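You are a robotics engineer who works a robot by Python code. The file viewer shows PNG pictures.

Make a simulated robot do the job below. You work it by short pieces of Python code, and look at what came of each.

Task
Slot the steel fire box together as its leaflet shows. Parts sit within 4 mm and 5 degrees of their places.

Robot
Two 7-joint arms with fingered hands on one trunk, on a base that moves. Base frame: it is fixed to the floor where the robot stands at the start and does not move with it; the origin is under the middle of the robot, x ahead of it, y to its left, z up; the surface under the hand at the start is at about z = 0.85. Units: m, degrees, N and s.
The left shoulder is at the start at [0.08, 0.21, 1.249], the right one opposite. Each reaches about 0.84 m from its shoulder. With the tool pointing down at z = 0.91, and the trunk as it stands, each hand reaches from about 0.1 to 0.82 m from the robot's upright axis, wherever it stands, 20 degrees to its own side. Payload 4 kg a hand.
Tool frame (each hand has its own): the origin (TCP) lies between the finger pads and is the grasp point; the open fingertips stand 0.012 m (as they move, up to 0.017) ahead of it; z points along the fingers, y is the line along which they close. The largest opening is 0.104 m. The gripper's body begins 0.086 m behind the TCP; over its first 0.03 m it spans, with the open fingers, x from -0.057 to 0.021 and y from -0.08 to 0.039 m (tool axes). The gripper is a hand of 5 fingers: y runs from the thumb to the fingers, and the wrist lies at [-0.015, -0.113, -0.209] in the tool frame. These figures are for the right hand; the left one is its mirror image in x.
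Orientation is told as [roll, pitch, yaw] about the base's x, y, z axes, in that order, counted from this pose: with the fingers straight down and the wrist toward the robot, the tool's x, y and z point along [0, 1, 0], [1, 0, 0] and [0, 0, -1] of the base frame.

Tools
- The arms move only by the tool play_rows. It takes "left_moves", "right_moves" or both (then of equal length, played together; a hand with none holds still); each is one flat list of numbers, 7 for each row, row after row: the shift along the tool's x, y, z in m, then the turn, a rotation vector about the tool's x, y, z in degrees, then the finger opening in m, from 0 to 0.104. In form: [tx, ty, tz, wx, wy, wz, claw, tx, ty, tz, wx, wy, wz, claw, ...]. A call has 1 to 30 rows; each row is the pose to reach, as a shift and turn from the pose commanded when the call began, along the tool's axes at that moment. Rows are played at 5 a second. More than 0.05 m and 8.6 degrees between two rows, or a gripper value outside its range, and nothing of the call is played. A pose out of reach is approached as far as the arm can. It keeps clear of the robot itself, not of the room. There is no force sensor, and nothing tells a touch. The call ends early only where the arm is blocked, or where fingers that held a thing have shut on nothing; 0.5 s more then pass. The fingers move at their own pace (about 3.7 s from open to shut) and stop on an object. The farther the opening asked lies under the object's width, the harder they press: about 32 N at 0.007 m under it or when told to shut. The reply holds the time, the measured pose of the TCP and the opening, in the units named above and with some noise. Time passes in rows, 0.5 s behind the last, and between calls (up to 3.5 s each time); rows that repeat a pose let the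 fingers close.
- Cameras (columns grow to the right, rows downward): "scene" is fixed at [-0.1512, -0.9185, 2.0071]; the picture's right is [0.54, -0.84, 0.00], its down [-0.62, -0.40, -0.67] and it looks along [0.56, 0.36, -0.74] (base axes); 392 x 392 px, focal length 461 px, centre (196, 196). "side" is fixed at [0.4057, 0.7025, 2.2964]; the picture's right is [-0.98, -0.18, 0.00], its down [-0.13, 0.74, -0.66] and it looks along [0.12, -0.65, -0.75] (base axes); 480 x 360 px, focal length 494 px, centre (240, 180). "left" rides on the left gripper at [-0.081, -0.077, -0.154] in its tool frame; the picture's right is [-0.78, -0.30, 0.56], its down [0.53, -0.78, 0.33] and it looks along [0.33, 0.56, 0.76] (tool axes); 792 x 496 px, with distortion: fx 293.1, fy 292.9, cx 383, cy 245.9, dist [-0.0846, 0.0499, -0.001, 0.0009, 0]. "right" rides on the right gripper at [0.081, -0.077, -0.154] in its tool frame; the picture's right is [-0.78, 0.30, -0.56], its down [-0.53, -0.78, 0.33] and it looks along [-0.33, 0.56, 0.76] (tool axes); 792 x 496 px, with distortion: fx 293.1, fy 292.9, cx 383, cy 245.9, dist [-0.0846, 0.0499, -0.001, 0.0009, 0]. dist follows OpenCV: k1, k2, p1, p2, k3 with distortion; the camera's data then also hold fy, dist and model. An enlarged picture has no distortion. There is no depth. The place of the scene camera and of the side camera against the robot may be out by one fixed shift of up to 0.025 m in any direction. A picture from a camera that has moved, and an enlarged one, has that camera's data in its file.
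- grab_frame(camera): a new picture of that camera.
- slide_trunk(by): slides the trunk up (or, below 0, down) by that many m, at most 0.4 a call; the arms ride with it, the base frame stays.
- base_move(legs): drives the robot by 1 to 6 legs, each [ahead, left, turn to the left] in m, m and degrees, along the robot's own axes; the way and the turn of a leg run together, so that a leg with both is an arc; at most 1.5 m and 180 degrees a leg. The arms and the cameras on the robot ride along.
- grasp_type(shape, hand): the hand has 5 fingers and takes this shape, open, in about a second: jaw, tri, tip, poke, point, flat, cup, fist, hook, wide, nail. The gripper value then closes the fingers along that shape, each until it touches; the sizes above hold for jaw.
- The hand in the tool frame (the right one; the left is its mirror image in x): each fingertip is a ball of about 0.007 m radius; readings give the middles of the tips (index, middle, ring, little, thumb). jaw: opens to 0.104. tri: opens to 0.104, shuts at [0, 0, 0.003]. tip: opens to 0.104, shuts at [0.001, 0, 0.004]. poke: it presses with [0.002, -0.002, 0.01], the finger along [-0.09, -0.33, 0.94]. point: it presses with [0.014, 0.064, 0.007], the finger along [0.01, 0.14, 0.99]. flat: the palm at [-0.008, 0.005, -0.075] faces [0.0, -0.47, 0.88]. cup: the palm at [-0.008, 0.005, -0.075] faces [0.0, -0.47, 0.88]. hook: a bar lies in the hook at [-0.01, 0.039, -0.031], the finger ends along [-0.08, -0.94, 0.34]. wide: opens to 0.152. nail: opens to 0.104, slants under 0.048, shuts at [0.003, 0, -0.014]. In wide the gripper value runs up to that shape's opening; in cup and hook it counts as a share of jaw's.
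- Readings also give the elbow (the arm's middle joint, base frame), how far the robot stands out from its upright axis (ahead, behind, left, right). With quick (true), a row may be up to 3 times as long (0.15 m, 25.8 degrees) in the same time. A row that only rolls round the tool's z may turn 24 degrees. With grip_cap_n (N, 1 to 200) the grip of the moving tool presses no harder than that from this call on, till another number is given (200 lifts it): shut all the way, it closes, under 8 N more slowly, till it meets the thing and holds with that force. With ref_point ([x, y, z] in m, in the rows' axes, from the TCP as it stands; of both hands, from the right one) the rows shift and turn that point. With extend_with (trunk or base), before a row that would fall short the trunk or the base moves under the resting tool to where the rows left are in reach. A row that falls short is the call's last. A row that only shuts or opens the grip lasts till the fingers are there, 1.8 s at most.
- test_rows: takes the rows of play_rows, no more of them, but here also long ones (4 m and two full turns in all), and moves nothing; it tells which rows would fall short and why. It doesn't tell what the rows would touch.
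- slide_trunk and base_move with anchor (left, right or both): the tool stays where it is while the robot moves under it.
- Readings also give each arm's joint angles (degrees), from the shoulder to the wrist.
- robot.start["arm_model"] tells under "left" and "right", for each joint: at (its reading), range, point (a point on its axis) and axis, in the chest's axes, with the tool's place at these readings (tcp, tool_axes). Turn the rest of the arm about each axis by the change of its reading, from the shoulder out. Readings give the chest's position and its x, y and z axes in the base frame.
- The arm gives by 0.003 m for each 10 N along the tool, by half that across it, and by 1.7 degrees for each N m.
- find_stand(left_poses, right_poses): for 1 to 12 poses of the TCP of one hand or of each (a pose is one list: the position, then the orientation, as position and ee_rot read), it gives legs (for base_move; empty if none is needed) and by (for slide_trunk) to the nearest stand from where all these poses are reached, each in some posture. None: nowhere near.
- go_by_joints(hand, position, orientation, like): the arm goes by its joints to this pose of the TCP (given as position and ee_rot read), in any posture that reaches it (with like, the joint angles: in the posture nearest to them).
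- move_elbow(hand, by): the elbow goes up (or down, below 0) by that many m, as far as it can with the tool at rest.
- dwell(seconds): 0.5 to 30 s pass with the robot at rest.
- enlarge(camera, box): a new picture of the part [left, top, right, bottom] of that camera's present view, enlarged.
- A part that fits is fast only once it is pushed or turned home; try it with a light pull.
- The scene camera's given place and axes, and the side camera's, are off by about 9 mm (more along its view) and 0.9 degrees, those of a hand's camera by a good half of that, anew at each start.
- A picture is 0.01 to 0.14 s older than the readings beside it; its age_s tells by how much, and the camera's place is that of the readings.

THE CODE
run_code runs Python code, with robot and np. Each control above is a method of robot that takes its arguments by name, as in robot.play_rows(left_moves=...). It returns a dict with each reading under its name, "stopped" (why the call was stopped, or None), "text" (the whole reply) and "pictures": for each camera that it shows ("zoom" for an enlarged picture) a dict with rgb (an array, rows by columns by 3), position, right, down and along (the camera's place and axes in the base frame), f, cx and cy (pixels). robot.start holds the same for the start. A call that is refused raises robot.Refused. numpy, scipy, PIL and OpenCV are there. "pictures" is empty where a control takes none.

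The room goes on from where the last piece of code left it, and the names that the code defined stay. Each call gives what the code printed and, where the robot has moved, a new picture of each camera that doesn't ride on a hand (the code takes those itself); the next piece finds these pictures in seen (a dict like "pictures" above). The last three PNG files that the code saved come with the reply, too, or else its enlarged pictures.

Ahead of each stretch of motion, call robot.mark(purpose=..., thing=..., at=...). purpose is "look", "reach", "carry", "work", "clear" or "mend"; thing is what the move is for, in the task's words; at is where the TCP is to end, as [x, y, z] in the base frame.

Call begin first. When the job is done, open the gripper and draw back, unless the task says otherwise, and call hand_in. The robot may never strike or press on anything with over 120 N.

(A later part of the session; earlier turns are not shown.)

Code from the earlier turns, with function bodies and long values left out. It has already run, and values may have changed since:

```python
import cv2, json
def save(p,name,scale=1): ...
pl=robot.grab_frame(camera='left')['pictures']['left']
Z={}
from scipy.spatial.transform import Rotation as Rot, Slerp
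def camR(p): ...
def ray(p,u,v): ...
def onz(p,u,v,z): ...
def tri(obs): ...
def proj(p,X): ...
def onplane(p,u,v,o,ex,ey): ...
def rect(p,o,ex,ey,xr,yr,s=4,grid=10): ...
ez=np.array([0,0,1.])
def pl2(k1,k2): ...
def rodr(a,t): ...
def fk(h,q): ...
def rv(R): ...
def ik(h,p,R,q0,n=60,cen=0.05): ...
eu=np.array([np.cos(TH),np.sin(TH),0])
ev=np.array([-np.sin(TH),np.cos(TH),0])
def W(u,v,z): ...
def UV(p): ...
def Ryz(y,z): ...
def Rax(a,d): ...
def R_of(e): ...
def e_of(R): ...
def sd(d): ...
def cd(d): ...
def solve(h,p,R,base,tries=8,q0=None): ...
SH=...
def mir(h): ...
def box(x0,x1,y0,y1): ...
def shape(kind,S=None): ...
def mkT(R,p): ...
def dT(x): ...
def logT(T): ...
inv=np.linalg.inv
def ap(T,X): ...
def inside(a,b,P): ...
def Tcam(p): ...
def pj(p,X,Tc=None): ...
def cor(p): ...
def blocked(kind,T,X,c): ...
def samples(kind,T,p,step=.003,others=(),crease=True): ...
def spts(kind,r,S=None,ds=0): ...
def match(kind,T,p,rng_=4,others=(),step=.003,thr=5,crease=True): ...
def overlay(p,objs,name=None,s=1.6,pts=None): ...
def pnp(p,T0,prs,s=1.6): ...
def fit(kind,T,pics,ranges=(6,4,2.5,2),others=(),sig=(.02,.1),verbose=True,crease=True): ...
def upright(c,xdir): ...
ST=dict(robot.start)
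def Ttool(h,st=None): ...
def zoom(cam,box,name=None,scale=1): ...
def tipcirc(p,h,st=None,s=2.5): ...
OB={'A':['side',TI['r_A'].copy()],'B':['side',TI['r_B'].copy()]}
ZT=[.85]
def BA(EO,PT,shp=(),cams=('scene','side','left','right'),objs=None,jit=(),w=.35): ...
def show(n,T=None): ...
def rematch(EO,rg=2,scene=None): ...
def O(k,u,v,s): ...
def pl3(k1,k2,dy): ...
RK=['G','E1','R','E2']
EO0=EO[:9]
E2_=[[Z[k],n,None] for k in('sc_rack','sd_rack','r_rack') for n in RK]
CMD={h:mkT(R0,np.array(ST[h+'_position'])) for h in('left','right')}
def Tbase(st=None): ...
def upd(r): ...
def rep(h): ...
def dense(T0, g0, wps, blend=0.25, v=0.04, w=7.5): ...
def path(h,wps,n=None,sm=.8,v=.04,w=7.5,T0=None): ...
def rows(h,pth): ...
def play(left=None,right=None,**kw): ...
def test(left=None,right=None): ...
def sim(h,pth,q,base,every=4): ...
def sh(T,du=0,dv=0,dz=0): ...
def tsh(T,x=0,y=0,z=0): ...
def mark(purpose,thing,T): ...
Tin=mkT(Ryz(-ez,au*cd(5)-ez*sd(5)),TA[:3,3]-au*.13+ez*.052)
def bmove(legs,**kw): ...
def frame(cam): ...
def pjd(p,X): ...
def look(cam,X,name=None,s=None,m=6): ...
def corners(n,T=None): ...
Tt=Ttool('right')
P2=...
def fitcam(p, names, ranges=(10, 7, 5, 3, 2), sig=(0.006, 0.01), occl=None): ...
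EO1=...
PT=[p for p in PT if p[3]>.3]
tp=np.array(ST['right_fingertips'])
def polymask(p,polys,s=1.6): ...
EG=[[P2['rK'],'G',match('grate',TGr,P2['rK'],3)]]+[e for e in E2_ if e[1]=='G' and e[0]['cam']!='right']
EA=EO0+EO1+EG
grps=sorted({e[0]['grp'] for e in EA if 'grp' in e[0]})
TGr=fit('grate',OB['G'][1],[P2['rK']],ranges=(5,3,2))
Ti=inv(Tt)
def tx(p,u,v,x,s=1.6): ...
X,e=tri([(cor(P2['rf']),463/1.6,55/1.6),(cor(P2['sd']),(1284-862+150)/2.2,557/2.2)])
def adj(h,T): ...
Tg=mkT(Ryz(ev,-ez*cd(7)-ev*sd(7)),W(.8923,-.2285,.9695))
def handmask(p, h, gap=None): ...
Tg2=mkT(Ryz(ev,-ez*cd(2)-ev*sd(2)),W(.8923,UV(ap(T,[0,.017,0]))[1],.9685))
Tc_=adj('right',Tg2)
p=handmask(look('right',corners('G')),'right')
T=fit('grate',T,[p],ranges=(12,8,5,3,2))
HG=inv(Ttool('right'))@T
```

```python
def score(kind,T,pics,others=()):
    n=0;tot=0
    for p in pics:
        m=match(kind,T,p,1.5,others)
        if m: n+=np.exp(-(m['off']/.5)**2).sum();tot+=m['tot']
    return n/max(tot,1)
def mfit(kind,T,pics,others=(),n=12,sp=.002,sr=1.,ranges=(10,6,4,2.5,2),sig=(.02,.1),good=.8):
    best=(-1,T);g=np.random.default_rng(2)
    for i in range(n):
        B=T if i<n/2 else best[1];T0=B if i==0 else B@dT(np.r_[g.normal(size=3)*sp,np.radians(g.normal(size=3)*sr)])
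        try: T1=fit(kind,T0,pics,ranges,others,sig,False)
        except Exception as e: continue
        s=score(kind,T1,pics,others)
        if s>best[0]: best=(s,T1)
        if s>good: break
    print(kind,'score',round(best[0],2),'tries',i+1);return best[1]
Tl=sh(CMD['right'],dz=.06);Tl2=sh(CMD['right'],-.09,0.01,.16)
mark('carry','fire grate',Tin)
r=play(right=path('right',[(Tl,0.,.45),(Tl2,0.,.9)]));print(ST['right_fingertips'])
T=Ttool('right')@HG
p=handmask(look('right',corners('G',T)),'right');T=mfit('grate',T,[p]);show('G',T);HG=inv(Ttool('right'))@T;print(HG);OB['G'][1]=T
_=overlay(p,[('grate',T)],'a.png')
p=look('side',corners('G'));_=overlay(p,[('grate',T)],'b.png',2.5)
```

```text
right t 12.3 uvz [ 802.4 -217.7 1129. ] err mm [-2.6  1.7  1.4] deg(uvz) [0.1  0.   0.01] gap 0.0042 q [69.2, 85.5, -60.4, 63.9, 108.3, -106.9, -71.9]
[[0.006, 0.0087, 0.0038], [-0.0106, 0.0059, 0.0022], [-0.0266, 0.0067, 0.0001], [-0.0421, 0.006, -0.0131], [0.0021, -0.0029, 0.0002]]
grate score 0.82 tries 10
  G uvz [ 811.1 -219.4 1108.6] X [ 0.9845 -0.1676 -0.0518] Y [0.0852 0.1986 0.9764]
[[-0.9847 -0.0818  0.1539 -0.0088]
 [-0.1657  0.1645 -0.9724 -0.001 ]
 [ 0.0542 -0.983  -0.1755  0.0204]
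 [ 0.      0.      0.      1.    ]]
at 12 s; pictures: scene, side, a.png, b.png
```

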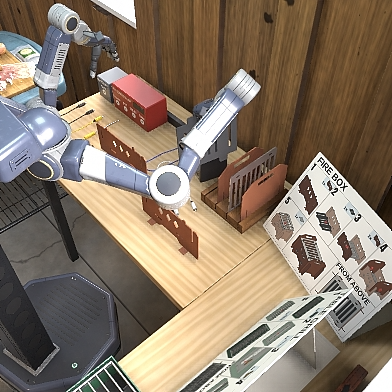

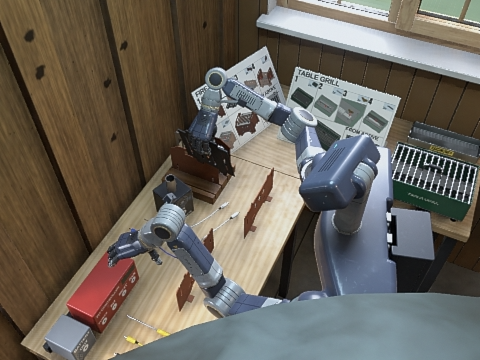

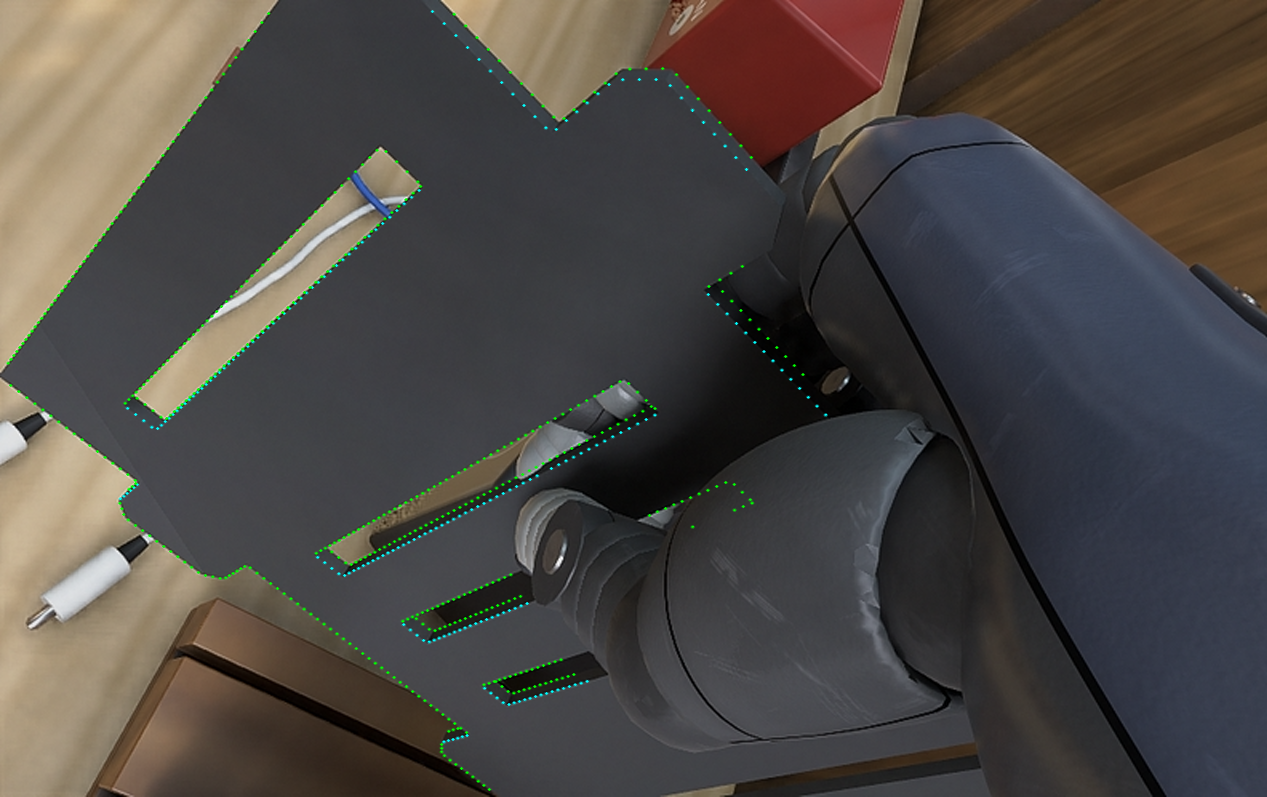

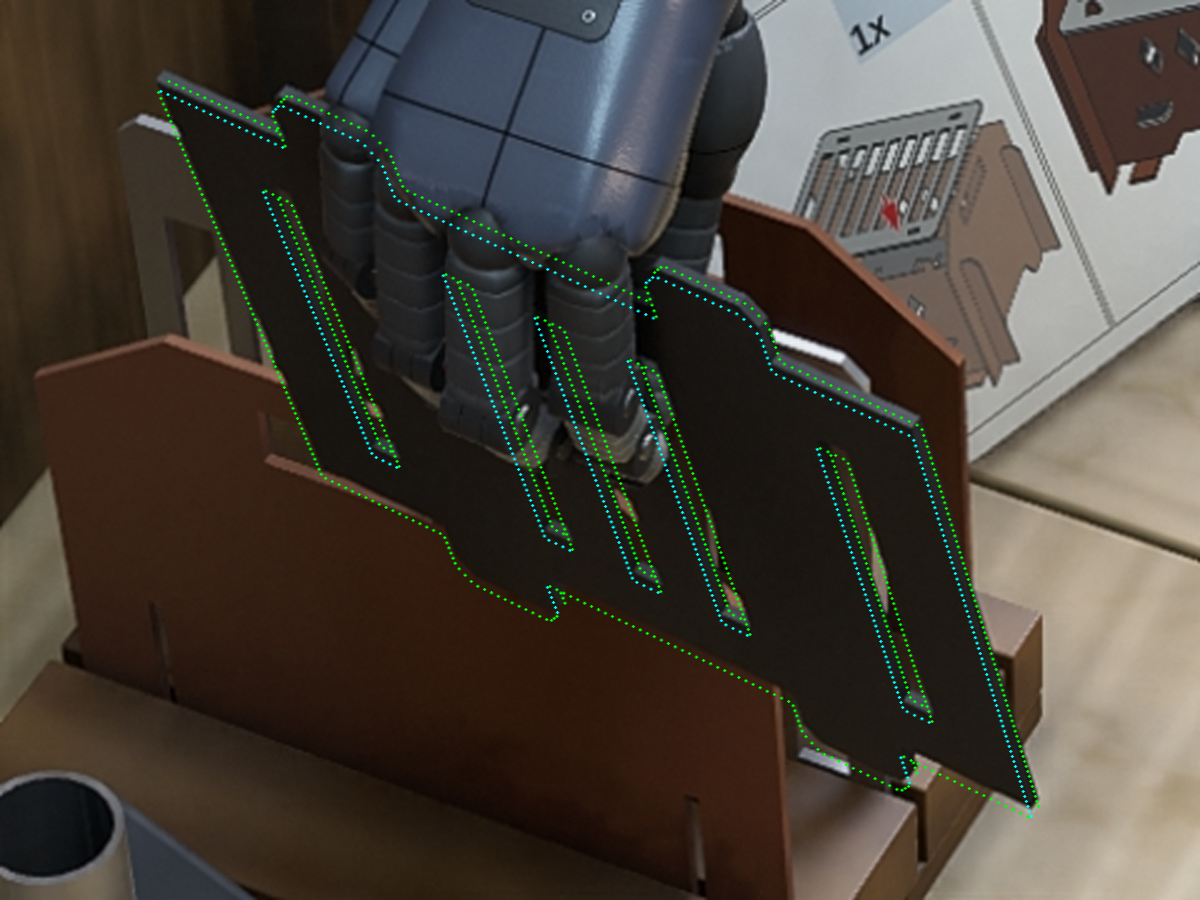

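```python
TA=OB['A'][1];au=-TA[:3,2];av=-TA[:3,0];A0=TA[:3,3].copy()
def AP(p,q,h): return A0+au*p+av*q+ez*h     # box coordinates, from the foot of side A's middle
def APi(X): return ((np.array(X)-A0)@np.array([au,av,ez]).T*1000).round(1)
ST0=robot.start;Z['sd_R']['tool']=Ttool('right',ST0)
for n,(u,v,x) in dict(iPIP=(238,688,.018),iDIP=(201,736,.016),mPIP=(176,619,-.001),mDIP=(162,688,-.002),iMCP=(290,580,.012),mMCP=(275,510,-.01),tIP=(579,756,.008)).items(): print(n,tx(Z['sd_R'],u,v,x,2.5))
pl['cam']='left'
print('yellow',[APi(onz(cor(Z['l_f']),(u+500)/2.5,v/2.5,.856)) for u,v in[(620,30),(652,270),(665,385),(712,690),(620,780),(555,720),(515,230)]])
Tin=mkT(Ryz(-ez,au*cd(10)-ez*sd(10)),AP(-.15,-.01,.075))
TL1=mkT(Ryz(-ez,-av*cd(18)-ez*sd(18)),AP(-.075,.16,.075))
for base in [(.13,.14,-12,0),(.12,.12,0,0),(.12,.072,0,0)]:
    D=mkT(Rax(ez,base[2]),W(base[0],base[1],0))@inv(mkT(np.eye(3),W(.251,.07,0)))
    print(base,'right');sim('right',path('right',[(sh(Tin,dz=.12),0),(Tin,0)],T0=D@CMD['right']),ST['right_joint angles'],base)
    print('left');sim('left',path('left',[(sh(TL1,0,.1,.1),0),(TL1,0)],T0=D@CMD['left']),ST['left_joint angles'],base,3)
```

```text
iPIP [ 18.   42.4 -39. ]
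iDIP [ 16.   51.4 -15.9]
mPIP [ -1.   62.4 -44.2]
mDIP [ -2.   64.6 -15. ]
iMCP [ 12.   31.6 -77.4]
mMCP [-10.   38.4 -82.2]
tIP [  8.  -54.9 -18.7]
yellow [array([145.9, 204.9,   3.1]), array([ 34.2, 210.4,   3.1]), array([-12.6, 213.6,   3.1]), array([-122.4,  216.5,    3.1]), array([-143.1,  255.8,    3.1]), array([-118.3,  278.1,    3.1]), array([ 76.9, 267.6,   3.1])]
(0.13, 0.14, -12, 0) right
0 [  68.   87.  -63.   61.  110. -106.  -75.] e 0.0 mg 9 elb [ 0.33 -0.34  1.23] wr [ 0.6  -0.36  1.34]
4 [ 72.  89. -70.  86. 107. -95. -79.] e 0.0 mg 20 elb [ 0.31 -0.35  1.24] wr [ 0.57 -0.25  1.34]
8 [ 69.  91. -75. 110.  94. -85. -79.] e 0.0 mg 30 elb [ 0.32 -0.35  1.25] wr [ 0.51 -0.13  1.32]
12 [ 56.  94. -85. 127.  73. -81. -73.] e 0.0 mg 20 elb [ 0.38 -0.32  1.27] wr [ 0.45 -0.02  1.28]
16 [  33.   94. -102.  133.   47.  -88.  -66.] e 0.0 mg 14 elb [ 0.47 -0.23  1.28] wr [0.38 0.05 1.22]
20 [  23.   78. -126.  123.   18.  -87.  -61.] e 0.0 mg 21 elb [ 0.49 -0.18  1.2 ] wr [0.36 0.07 1.1 ]
22 [  25.   72. -128.  120.   13.  -87.  -63.] e 0.0 mg 19 elb [ 0.48 -0.19  1.17] wr [0.36 0.07 1.08]
left
0 [ -31.   63.   10.   85.  -25. -110.    9.] e 0.0 mg 5 elb [0.42 0.23 1.09] wr [0.57 0.21 1.36]
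3 [ -36.   65.   26.   84.  -34. -113.   12.] e 0.0 mg 2 elb [0.41 0.2  1.11] wr [0.59 0.25 1.35]
6 [ -41.   72.   50.   83.  -49. -112.   14.] e 0.0 mg 3 elb [0.41 0.17 1.15] wr [0.61 0.31 1.33]
9 [ -41.   84.   74.   83.  -66. -107.   17.] e 0.0 mg 8 elb [0.42 0.16 1.21] wr [0.62 0.37 1.3 ]
12 [ -33.   93.   93.   82.  -76. -104.   23.] e 0.0 mg 11 elb [0.45 0.19 1.27] wr [0.61 0.44 1.25]
15 [ -24.   95.  107.   82.  -80. -102.   31.] e 0.0 mg 13 elb [0.47 0.23 1.28] wr [0.6  0.49 1.2 ]
18 [-33.  88. 116.  82. -70. -92.  35.] e 0.0 mg 23 elb [0.45 0.19 1.25] wr [0.59 0.42 1.12]
20 [-35.  84. 115.  82. -66. -92.  37.] e 0.0 mg 23 elb [0.44 0.18 1.23] wr [0.59 0.4  1.1 ]
(0.12, 0.12, 0, 0) right
0 [  68.   87.  -63.   61.  110. -106.  -75.] e 0.0 mg 9 elb [ 0.41 -0.31  1.23] wr [ 0.69 -0.27  1.34]
4 [ 73.  89. -70.  86. 106. -95. -78.] e 0.0 mg 20 elb [ 0.39 -0.32  1.24] wr [ 0.63 -0.17  1.34]
8 [ 71.  92. -76. 111.  92. -86. -78.] e 0.0 mg 29 elb [ 0.4  -0.32  1.26] wr [ 0.55 -0.07  1.32]
12 [ 59.  96. -87. 129.  70. -83. -69.] e 0.0 mg 18 elb [ 0.45 -0.28  1.28] wr [0.45 0.02 1.27]
16 [  35.   94. -109.  136.   42.  -93.  -58.] e 0.0 mg 11 elb [ 0.52 -0.18  1.28] wr [0.37 0.07 1.2 ]
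20 [  31.   76. -133.  124.   15.  -91.  -52.] e 0.0 mg 14 elb [ 0.53 -0.15  1.19] wr [0.36 0.07 1.08]
21 [  32.   74. -132.  124.   13.  -91.  -54.] e 0.0 mg 15 elb [ 0.52 -0.16  1.18] wr [0.36 0.07 1.08]
left
0 [ -31.   63.   10.   85.  -25. -110.    9.] e 0.0 mg 5 elb [0.39 0.27 1.09] wr [0.54 0.28 1.36]
3 [ -37.   67.   26.   80.  -34. -112.   13.] e 0.0 mg 3 elb [0.39 0.24 1.11] wr [0.56 0.31 1.35]
6 [ -40.   74.   48.   74.  -47. -112.   19.] e 0.0 mg 3 elb [0.39 0.21 1.15] wr [0.59 0.36 1.33]
9 [ -39.   83.   71.   69.  -61. -109.   26.] e 0.0 mg 6 elb [0.4  0.21 1.21] wr [0.6  0.42 1.29]
12 [ -33.   89.   91.   66.  -70. -106.   35.] e 0.0 mg 9 elb [0.42 0.23 1.25] wr [0.6  0.47 1.24]
15 [ -32.   89.  106.   67.  -71. -101.   43.] e 0.0 mg 14 elb [0.42 0.24 1.25] wr [0.59 0.47 1.17]
18 [-40.  82. 110.  66. -64. -92.  46.] e 0.0 mg 23 elb [0.4  0.2  1.21] wr [0.59 0.41 1.1 ]
19 [-40.  81. 110.  66. -63. -92.  46.] e 0.0 mg 23 elb [0.4  0.2  1.21] wr [0.59 0.4  1.1 ]
(0.12, 0.072, 0, 0) right
0 [  68.   87.  -63.   61.  110. -106.  -75.] e 0.0 mg 9 elb [ 0.41 -0.36  1.23] wr [ 0.69 -0.32  1.34]
4 [ 72.  89. -70.  87. 106. -94. -77.] e 0.0 mg 21 elb [ 0.4  -0.37  1.24] wr [ 0.63 -0.21  1.34]
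8 [ 67.  93. -77. 111.  92. -85. -73.] e 0.0 mg 30 elb [ 0.42 -0.36  1.26] wr [ 0.55 -0.09  1.32]
12 [ 50.  97. -88. 126.  70. -85. -63.] e 0.0 mg 21 elb [ 0.48 -0.29  1.29] wr [0.45 0.   1.27]
16 [  22.   96. -108.  129.   48.  -94.  -53.] e 0.0 mg 18 elb [ 0.54 -0.16  1.29] wr [0.37 0.07 1.2 ]
20 [  17.   78. -128.  118.   25.  -92.  -47.] e 0.0 mg 19 elb [ 0.54 -0.13  1.2 ] wr [0.36 0.07 1.08]
21 [  18.   77. -128.  118.   24.  -92.  -49.] e 0.0 mg 19 elb [ 0.54 -0.14  1.19] wr [0.36 0.07 1.08]
left
0 [ -31.   63.   10.   85.  -24. -110.    9.] e 0.0 mg 5 elb [0.39 0.22 1.09] wr [0.54 0.23 1.36]
3 [ -36.   67.   26.   80.  -34. -112.   12.] e 0.0 mg 3 elb [0.39 0.19 1.12] wr [0.56 0.27 1.35]
6 [ -38.   74.   48.   73.  -47. -112.   17.] e 0.0 mg 3 elb [0.4  0.17 1.16] wr [0.59 0.33 1.33]
9 [ -35.   83.   71.   67.  -61. -109.   23.] e 0.0 mg 6 elb [0.41 0.18 1.21] wr [0.6  0.4  1.29]
12 [ -26.   89.   91.   62.  -71. -107.   33.] e 0.0 mg 8 elb [0.43 0.22 1.25] wr [0.6  0.46 1.24]
15 [ -24.   88.  105.   62.  -73. -103.   40.] e 0.0 mg 12 elb [0.43 0.23 1.25] wr [0.59 0.47 1.17]
18 [-33.  82. 110.  63. -67. -94.  42.] e 0.0 mg 21 elb [0.42 0.19 1.21] wr [0.59 0.41 1.1 ]
19 [-33.  81. 109.  63. -66. -94.  43.] e 0.0 mg 21 elb [0.42 0.19 1.21] wr [0.59 0.4  1.1 ]
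at 12 s; pictures: none, as the robot has not moved
```

```python
Tin2=mkT(Ryz(-ez,au*cd(10)-ez*sd(10)),AP(-.094,-.01,.045))
TL2=mkT(Ryz(-ez,-av*cd(18)-ez*sd(18)),AP(-.075,.07,.04))
TB1=mkT(Ryz(eu,-ez),W(.627,-.245,.955));TB2=mkT(Ryz(au,-ez),AP(-.17,.0,.103));TB3=mkT(Ryz(au,-ez),AP(-.15,.0,.103))
def simq(h,pth,q,base):
    bu,bv,hd,dz=base;c=W(bu,bv,1.2493+dz);Rb=Rax(ez,hd);mm=99;em=0
    for T,g in pth:
        q,e,mg,P=ik(h,Rb.T@(T[:3,3]-c),Rb.T@T[:3,:3],q,10);mm=min(mm,mg);em=max(em,e)
    print('   ',q.round(0),'minmg',round(mm),'emax',round(em*1000),'elb',UV(P[3]@Rb.T+c).round(2),'wr',UV(P[5]@Rb.T+c).round(2));return q
for base in [(.08,.14,-12,0),(.06,.12,0,0),(.10,.16,-12,0),(.05,.126,0,0)]:
    D=mkT(Rax(ez,base[2]),W(base[0],base[1],0))@inv(mkT(np.eye(3),W(.251,.07,0)));print(base)
    q=simq('right',path('right',[(sh(Tin,dz=.12),0),(Tin2,0)],T0=D@CMD['right']),ST['right_joint angles'],base)
    q=simq('right',path('right',[(sh(Tin2,-.1),0)],T0=Tin2),q,base)
    q=simq('right',path('right',[(sh(TB1,dz=.06),0),(TB1,0)],T0=sh(Tin2,-.1)),q,base)
    q=simq('right',path('right',[(TB2,0),(TB3,0)],T0=TB1),q,base)
    q=simq('left',[(TL1,0)]*4,np.array([46,49,-94,86,79,-68,115.]),base);q=simq('left',[(TL2,0)]*2,q,base)
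```

```text
(0.08, 0.14, -12, 0)
    [  33.   63. -115.  101.   12.  -70.  -86.] minmg 10 emax 0 elb [ 0.4  -0.21  1.12] wr [0.42 0.08 1.05]
    [  42.   49. -124.  115.   -4.  -85.  -86.] minmg 23 emax 0 elb [ 0.34 -0.22  1.06] wr [0.32 0.08 1.05]
    [  74.   92. -110.   87. -103.   35. -155.] minmg 0 emax 55 elb [ 0.25 -0.35  1.27] wr [ 0.51 -0.26  1.16]
    [  34.   87. -108.  111. -138.   71.  -89.] minmg 18 emax 0 elb [ 0.42 -0.23  1.24] wr [0.44 0.06 1.17]
    [ 38.  59. -77.  68.  89. -75. 112.] minmg 40 emax 0 elb [0.33 0.54 1.09] wr [0.59 0.4  1.1 ]
    [ 25.  56. -76.  63.  84. -67. 118.] minmg 48 emax 0 elb [0.35 0.49 1.08] wr [0.6  0.31 1.07]
(0.06, 0.12, 0, 0)
    [  46.   64. -118.  104.   11.  -73.  -82.] minmg 10 emax 0 elb [ 0.42 -0.21  1.13] wr [0.42 0.08 1.05]
    [  53.   51. -128.  117.   -5.  -87.  -82.] minmg 19 emax 0 elb [ 0.37 -0.22  1.07] wr [0.32 0.08 1.05]
    [  89.   96. -114.   91. -102.   31. -152.] minmg 0 emax 49 elb [ 0.26 -0.35  1.29] wr [ 0.51 -0.26  1.16]
    [  47.   88. -109.  115. -139.   73.  -86.] minmg 18 emax 0 elb [ 0.44 -0.23  1.25] wr [0.44 0.06 1.17]
    [ 13.  64. -70.  45.  93. -77. 101.] minmg 38 emax 0 elb [0.31 0.49 1.11] wr [0.59 0.4  1.1 ]
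    [  1.  62. -68.  39.  90. -69. 104.] minmg 37 emax 0 elb [0.32 0.43 1.1 ] wr [0.6  0.31 1.07]
(0.1, 0.16, -12, 0)
    [  38.   63. -119.  106.    9.  -71.  -85.] minmg 10 emax 0 elb [ 0.4  -0.21  1.12] wr [0.42 0.08 1.05]
    [  47.   51. -131.  119.   -7.  -85.  -84.] minmg 16 emax 0 elb [ 0.35 -0.22  1.07] wr [0.32 0.08 1.05]
    [  79.   92. -110.   89. -101.   35. -160.] minmg 0 emax 31 elb [ 0.24 -0.34  1.27] wr [ 0.51 -0.26  1.16]
    [  39.   87. -109.  117. -140.   72.  -89.] minmg 14 emax 0 elb [ 0.42 -0.23  1.24] wr [0.44 0.06 1.17]
    [ 39.  57. -79.  74.  87. -74. 117.] minmg 41 emax 0 elb [0.34 0.56 1.08] wr [0.59 0.4  1.1 ]
    [ 25.  54. -78.  68.  81. -66. 123.] minmg 49 emax 0 elb [0.37 0.51 1.07] wr [0.6  0.31 1.07]
(0.05, 0.126, 0, 0)
    [  47.   63. -117.  103.   11.  -71.  -85.] minmg 10 emax 0 elb [ 0.4  -0.21  1.12] wr [0.42 0.08 1.05]
    [  55.   51. -127.  117.   -4.  -85.  -84.] minmg 20 emax 0 elb [ 0.35 -0.22  1.07] wr [0.32 0.08 1.05]
    [  88.   94. -112.   88. -101.   33. -156.] minmg 0 emax 45 elb [ 0.25 -0.35  1.28] wr [ 0.51 -0.26  1.16]
    [  48.   87. -109.  114. -139.   71.  -88.] minmg 17 emax 0 elb [ 0.42 -0.23  1.24] wr [0.44 0.06 1.17]
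    [ 10.  65. -68.  41.  93. -77.  99.] minmg 38 emax 0 elb [0.3  0.48 1.12] wr [0.59 0.4  1.1 ]
    [ -3.  63. -66.  34.  91. -69. 102.] minmg 32 emax 0 elb [0.32 0.43 1.11] wr [0.6  0.31 1.07]
at 12 s; pictures: none, as the robot has not moved
```

```python
def leg(u,v,hd):
    x,y,_=ST['chest position'];x-=.0033;y+=.0034;a=np.degrees(np.arctan2(ST['chest axes'][0][1],ST['chest axes'][0][0]))
    d=Rax(ez,-(a+hd)/2)@(W(u,v,0)-[x,y,0]);return [float(d[0]),float(d[1]),float(hd-a)]
def nowbase():
    c=UV(ST['chest position']);return (c[0],c[1],np.degrees(np.arctan2(ST['chest axes'][0][1],ST['chest axes'][0][0])),c[2]-1.2493)
mark('carry','fire grate',Tin)
print(leg(.085,.15,-7));r=bmove([leg(.085,.15,-7)]);print(nowbase())
base=nowbase()
ql=simq('left',[(TL1,0)]*4,np.array([46,49,-94,86,79,-68,115.]),base)
c=W(base[0],base[1],1.2493+base[3]);Rb=Rax(ez,base[2])
for s in np.linspace(0,1,9):
    x,Rr,P,_=fk('left',np.array(ST['left_joint angles'])*(1-s)+ql*s);print(APi(Rb@x+c),UV(Rb@Rr[:,2]).round(2),UV(Rb@Rr[:,1]).round(2))
pth=path('right',[(sh(Tin,0,-.03,.10),0),(sh(Tin,dz=.03),0)],w=6.5);r=test(right=pth)
for T,g in pth[::2]: print(APi(T[:3,3]),'lowest',APi(corners('G',T@HG))[:,2].min())
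```

```text
[-0.14755662865914887, 0.11358244841397494, -7.091673168993214]
left t 14.4 uvz [ 626.5  258.3 1144.9] err mm [-1.2  0.9  0.8] deg(uvz) [ 0. -0. -0.] gap 0.1035 q [-29.5, 61.8, 6.9, 87.2, -22.2, -112.1, 9.1]
right t 14.4 uvz [ 595.2 -202.2 1128.8] err mm [-2.4  2.   1.4] deg(uvz) [ 0.1  -0.01  0.01] gap 0.0042 q [69.2, 85.5, -60.3, 63.8, 108.2, -107.0, -72.1]
base [0.1211, 0.1218, -6.9] [0.0849 0.1493 0.    ]
(np.float64(0.08745464645178583), np.float64(0.14914735939329646), np.float64(-6.891923076408466), np.float64(0.0006999999999999229))
    [ 29.  59. -75.  65.  88. -75. 112.] minmg 40 emax 0 elb [0.33 0.54 1.09] wr [0.59 0.4  1.1 ]
[-66.1 180.5 295.5] [ 0.  0. -1.] [0.99 0.14 0.  ]
[-43.1 155.  295.4] [ 0.06 -0.1  -0.99] [0.99 0.15 0.04]
[-31.3 131.4 281.4] [ 0.05 -0.23 -0.97] [0.99 0.17 0.01]
[-29.  113.9 255.3] [-0.01 -0.36 -0.93] [ 0.97  0.21 -0.09]
[-34.2 104.8 221.2] [-0.1  -0.5  -0.86] [ 0.93  0.26 -0.26]
[-44.2 105.2 183.7] [-0.17 -0.64 -0.75] [ 0.82  0.32 -0.47]
[-55.9 114.7 146.2] [-0.19 -0.78 -0.6 ] [ 0.63  0.37 -0.68]
[-66.6 132.9 110.1] [-0.12 -0.89 -0.44] [ 0.34  0.38 -0.86]
[-75. 160.  75.] [ 0.05 -0.95 -0.31] [-0.02  0.31 -0.95]
test 24 rows: every row is in reach
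right fingertips at the last pose, as now bent (base frame): [[0.549, -0.082, 0.95], [0.551, -0.067, 0.953], [0.553, -0.05, 0.953], [0.544, -0.033, 0.956], [0.548, -0.078, 0.962]]
[-116.4 -282.4  274.1] lowest 163.1
[-118.9 -265.6  267.3] lowest 158.7
[-122.6 -239.8  256.7] lowest 146.6
[-126.3 -213.9  246.1] lowest 138.5
[-130.1 -188.   235.5] lowest 134.1
[-133.8 -162.1  224.9] lowest 129.9
[-137.6 -136.2  214.3] lowest 129.9
[-141.3 -110.3  203.7] lowest 133.6
[-145.   -84.4  193.2] lowest 140.3
[-148.8  -58.5  182.5] lowest 149.1
[-150.8  -31.   151.8] lowest 132.1
[-150.   -11.2  107.8] lowest 89.1
at 14 s; pictures: scene, side
```

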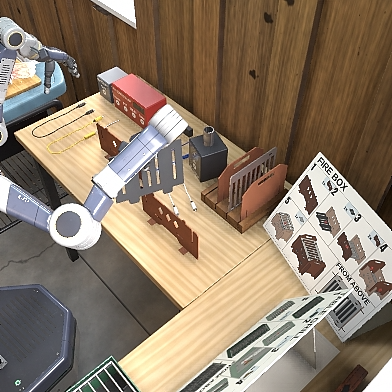

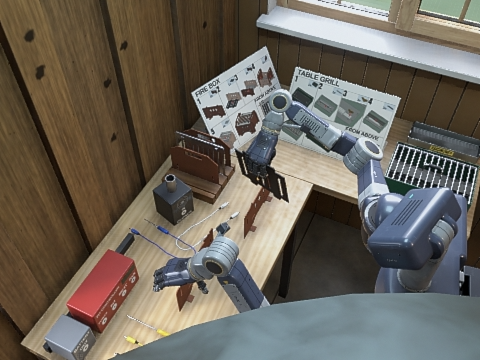

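```python
def cloud(kind,T,step=.006):
    a,b,t=shape(kind);P=np.vstack([a[i]+(b[i]-a[i])*np.linspace(0,1,max(2,int(np.linalg.norm(b[i]-a[i])/step)))[:,None] for i in range(len(a))]);return ap(T,np.c_[P,np.zeros(len(P))])
def dist_plate(kind,T,X):
    a,b,t=shape(kind);L=ap(inv(T),X);d=b-a;s=np.clip(((L[:,None,:2]-a)*d).sum(2)/(d*d).sum(1),0,1);e=np.linalg.norm(L[:,None,:2]-a-s[...,None]*d,axis=2).min(1)
    e[inside(a,b,L)]=0;return np.hypot(e,np.maximum(np.abs(L[:,2])-t,0))
def clear(pth,kind,H,names):
    C=cloud(kind,H);print('clear mm',{n:round(1000*min(dist_plate(*OB[n],ap(T,C)).min() for T,g in pth)) for n in names},'table',round(1000*(min(ap(T,C)[:,2].min() for T,g in pth)-ZT[0])))
def Gpose(p,q,h,pitch=0,roll=0):
    # grate flat: X to the left, Y toward the robot, Z up; pitch>0 lowers the far tabs
    R=Rax(av,pitch)@Rax(au,roll)@np.array([av,-au,ez]).T;return mkT(R,AP(p,q,h))
TL0=mkT(TL1[:3,:3],AP(-.075,.21,.15));TL1=mkT(TL1[:3,:3],AP(-.078,.15,.065))
mark('reach','fire grate',TL2)
r=upd(robot.go_by_joints(hand='left',position=[float(x) for x in TL0[:3,3]],orientation=[float(x) for x in e_of(TL0[:3,:3])],like=[32,65,-78,68,90,-80,110]))
CMD['left']=TL0.copy();rep('left');print(UV(ST['left_elbow']))
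Te=Gpose(-.125,0,.08)@inv(HG)
Rm=Slerp([0,1],Rot.from_matrix([CMD['right'][:3,:3],Te[:3,:3]]))([.5,.9]).as_matrix()
pth=path('right',[(mkT(Rm[0],AP(-.16,-.12,.27)),0),(mkT(Rm[1],AP(-.16,-.02,.16)),0),(Te,0,.7)],w=6.5)
clear(pth,'grate',HG,['A','B']);pl_=path('left',[(TL1,.02)],n=len(pth));r=test(right=pth,left=pl_)
```

```text
left t 18.4 uvz [ 613.2  291.6 1003.7] err mm [-1.1  0.9  0.9] deg(uvz) [ 0.19  0.17 -0.13] gap 0.1035 q [35.1, 65.8, -69.5, 69.9, 91.9, -85.2, 113.6]
[0.3161 0.5696 1.1214]
clear mm {'A': 33, 'B': 43} table 80
test 24 rows: every row is in reach
left fingertips at the last pose, as now bent (base frame): [[0.662, 0.075, 0.862], [0.646, 0.078, 0.86], [0.63, 0.086, 0.861], [0.619, 0.105, 0.869], [0.649, 0.042, 0.973]]
right fingertips at the last pose, as now bent (base frame): [[0.554, -0.086, 0.931], [0.555, -0.069, 0.93], [0.556, -0.052, 0.927], [0.546, -0.035, 0.927], [0.555, -0.078, 0.942]]
at 18 s; pictures: scene, side
```

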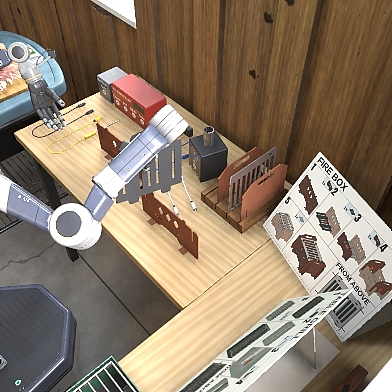

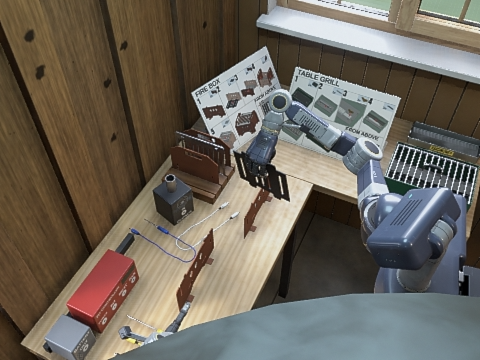

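```python
P4={'lA':handmask(look('left',corners('A')),'left')}
mark('carry','fire grate',Te)
r=play(right=pth,left=[(T,.02) for T,g in pl_]);print(ST['right_fingertips'],UV(ST['right_elbow']))
save(frame('right'),'a.png',1.5);save(frame('left'),'b.png',1.5)
T=Ttool('right')@HG
ps=look('scene',np.vstack([corners('G',T),corners('A')]));_=overlay(ps,[('grate',T),tuple(OB['A'])],'c.png',2.5)
```

```text
left t 24.0 uvz [615.1 231.7 917.5] err mm [ 0.7  1.1 -0.3] deg(uvz) [ 0.19  0.2  -0.12] gap 0.0198 q [27.9, 57.2, -73.6, 65.2, 85.6, -74.3, 112.5]
right t 24.0 uvz [554.7  69.4 939. ] err mm [-1.2  1.9  2.2] deg(uvz) [ 0.18  0.2  -0.13] gap 0.0042 q [29.9, 80.3, -128.7, 119.1, 19.2, -83.1, -70.1]
[[0.0052, 0.0066, 0.0037], [-0.0107, 0.0072, 0.0019], [-0.0279, 0.0062, 0.0008], [-0.0415, 0.0065, -0.0118], [-0.0001, -0.004, 0.0009]] [ 0.461  -0.1714  1.2123]
at 24 s; pictures: scene, side, a.png, b.png, c.png
```

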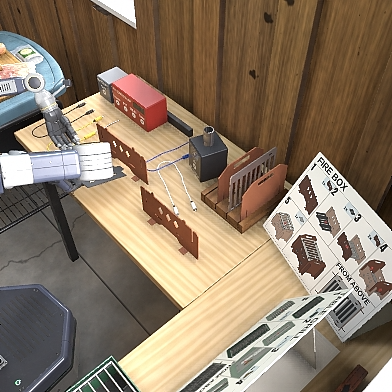

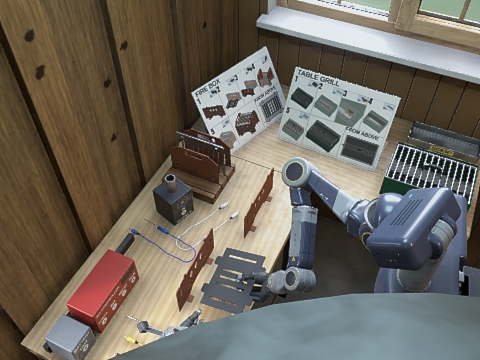

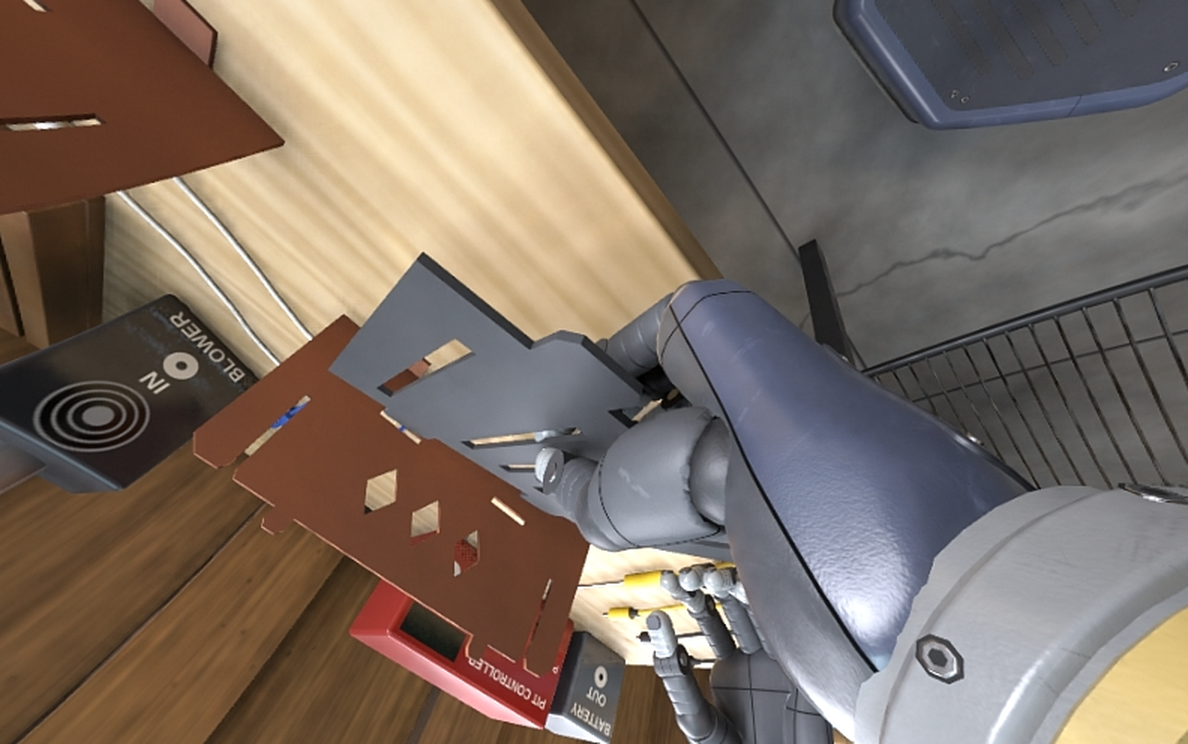

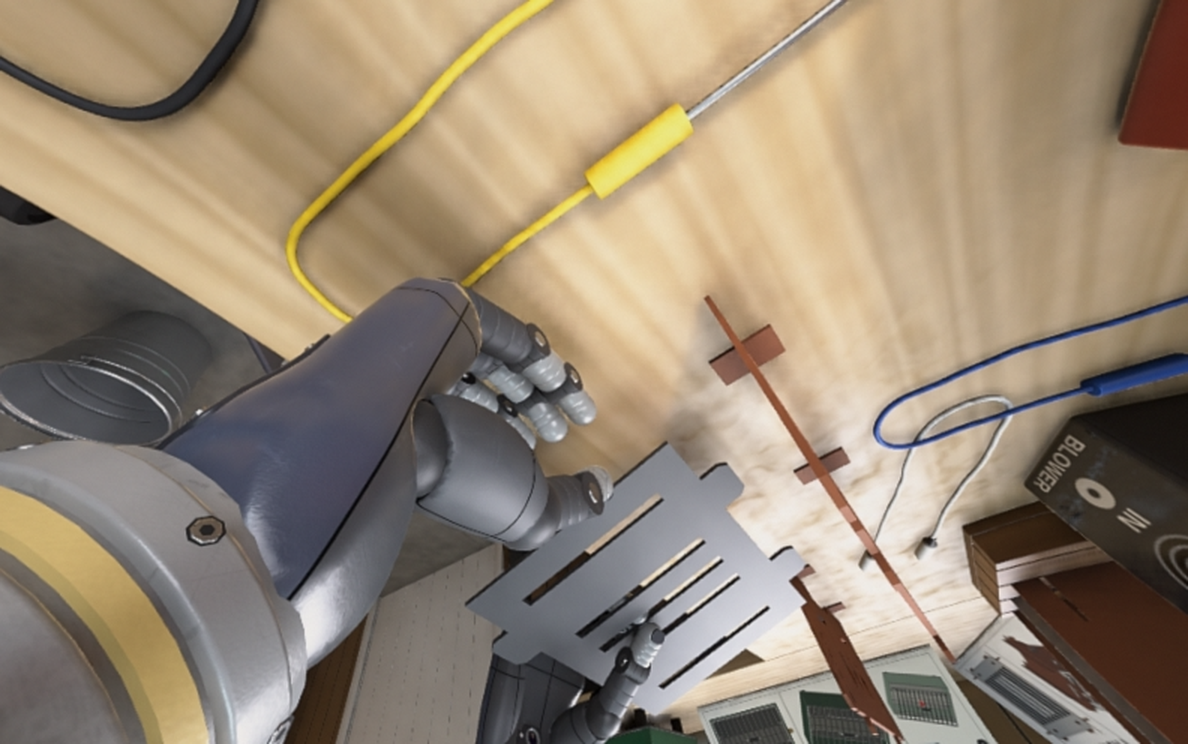

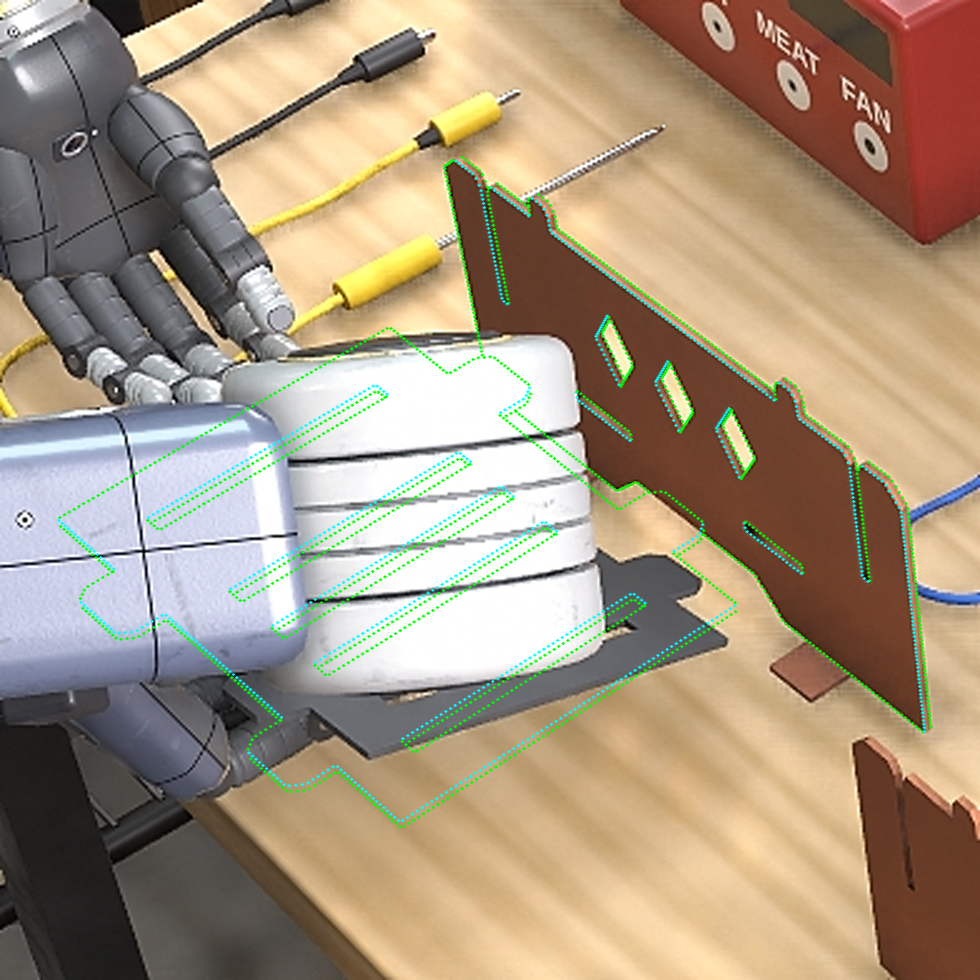

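```python
def undist(p,uv):
    K=np.array([[p['f'],0,p['cx']],[0,p['fy'],p['cy']],[0,0,1]]);return cv2.undistortPoints(np.array(uv,float).reshape(-1,1,2),K,np.array(p['dist']),P=K).reshape(-1,2)
f=frame('left');U=undist(f,np.array([(667,443),(465,604),(803,609),(527,603)])/1.5)
T=pnp(f,Ttool('right')@HG,list(zip([(101,-72.5,1.5),(101,72.5,1.5),(-101,-72.5,1.5),(75,50,1.5)],U)),1)
def hm(p):
    for h in('left','right'): handmask(p,h)
    return p
pL=hm(look('left',corners('G',T)));pR=hm(look('right',corners('G',T)));pS=hm(look('side',corners('G',T)))
TGl=mfit('grate',T,[pL]);TGr=mfit('grate',TGl,[pR]);TGs=mfit('grate',TGl,[pS],ranges=(4,2.5,2),n=3,sp=.001,sr=.3)
def showb(n,T):
    R=np.array([au,av,ez])@T[:3,:3];print(' ',n,'pqh',APi(T[:3,3]),'X',R[:,0],'Y',R[:,1])
for n,T in(('left',TGl),('right',TGr),('side',TGs)): showb(n,T)
pRA=hm(look('right',corners('A')));pLA=hm(look('left',corners('A')))
TAr=mfit('side',OB['A'][1],[pRA],others=[('grate',TGr)]);showb('A right',TAr)
q_,eL=fitcam(P4['lA'],['A']);q_,eL2=fitcam(pLA,['A'])
print(inv(Ttool('right'))@TGr)
overlay(pL,[('grate',TGl)],'a.png');overlay(pR,[('grate',TGr),('side',TAr)],'b.png');_=overlay(pRA,[('grate',TGr),('side',TAr)],'c.png')
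```

```text
grate score 0.7 tries 12
grate score 0.88 tries 1
grate score 0.83 tries 1
  left pqh [-127.7    1.3   77.8] X [ 0.0237  0.9885 -0.1494] Y [-0.9591  0.0646  0.2756]
  right pqh [-128.8    3.3   78.5] X [ 0.0264  0.9884 -0.1496] Y [-0.9584  0.0676  0.2773]
  side pqh [-128.8    1.9   77.8] X [ 0.0261  0.9881 -0.1517] Y [-0.958   0.068   0.2785]
side score 0.82 tries 1
  A right pqh [-0.   1.6  0.7] X [ 0.0008 -1.     -0.0008] Y [ 0.0001 -0.0009  1.    ]
['A'] [(554, 658)] 0.45 [ 14.6 -14.9  67.5] [-3.6   2.98  1.82]
['A'] [(557, 661)] 0.23 [ 7.5  3.3 16.5] [-0.08  0.22  0.21]
[[-0.9943 -0.1015  0.0313 -0.0109]
 [-0.0191 -0.1195 -0.9926  0.0028]
 [ 0.1045 -0.9876  0.1169  0.0184]
 [ 0.      0.      0.      1.    ]]
at 24 s; pictures: a.png, b.png, c.png
```

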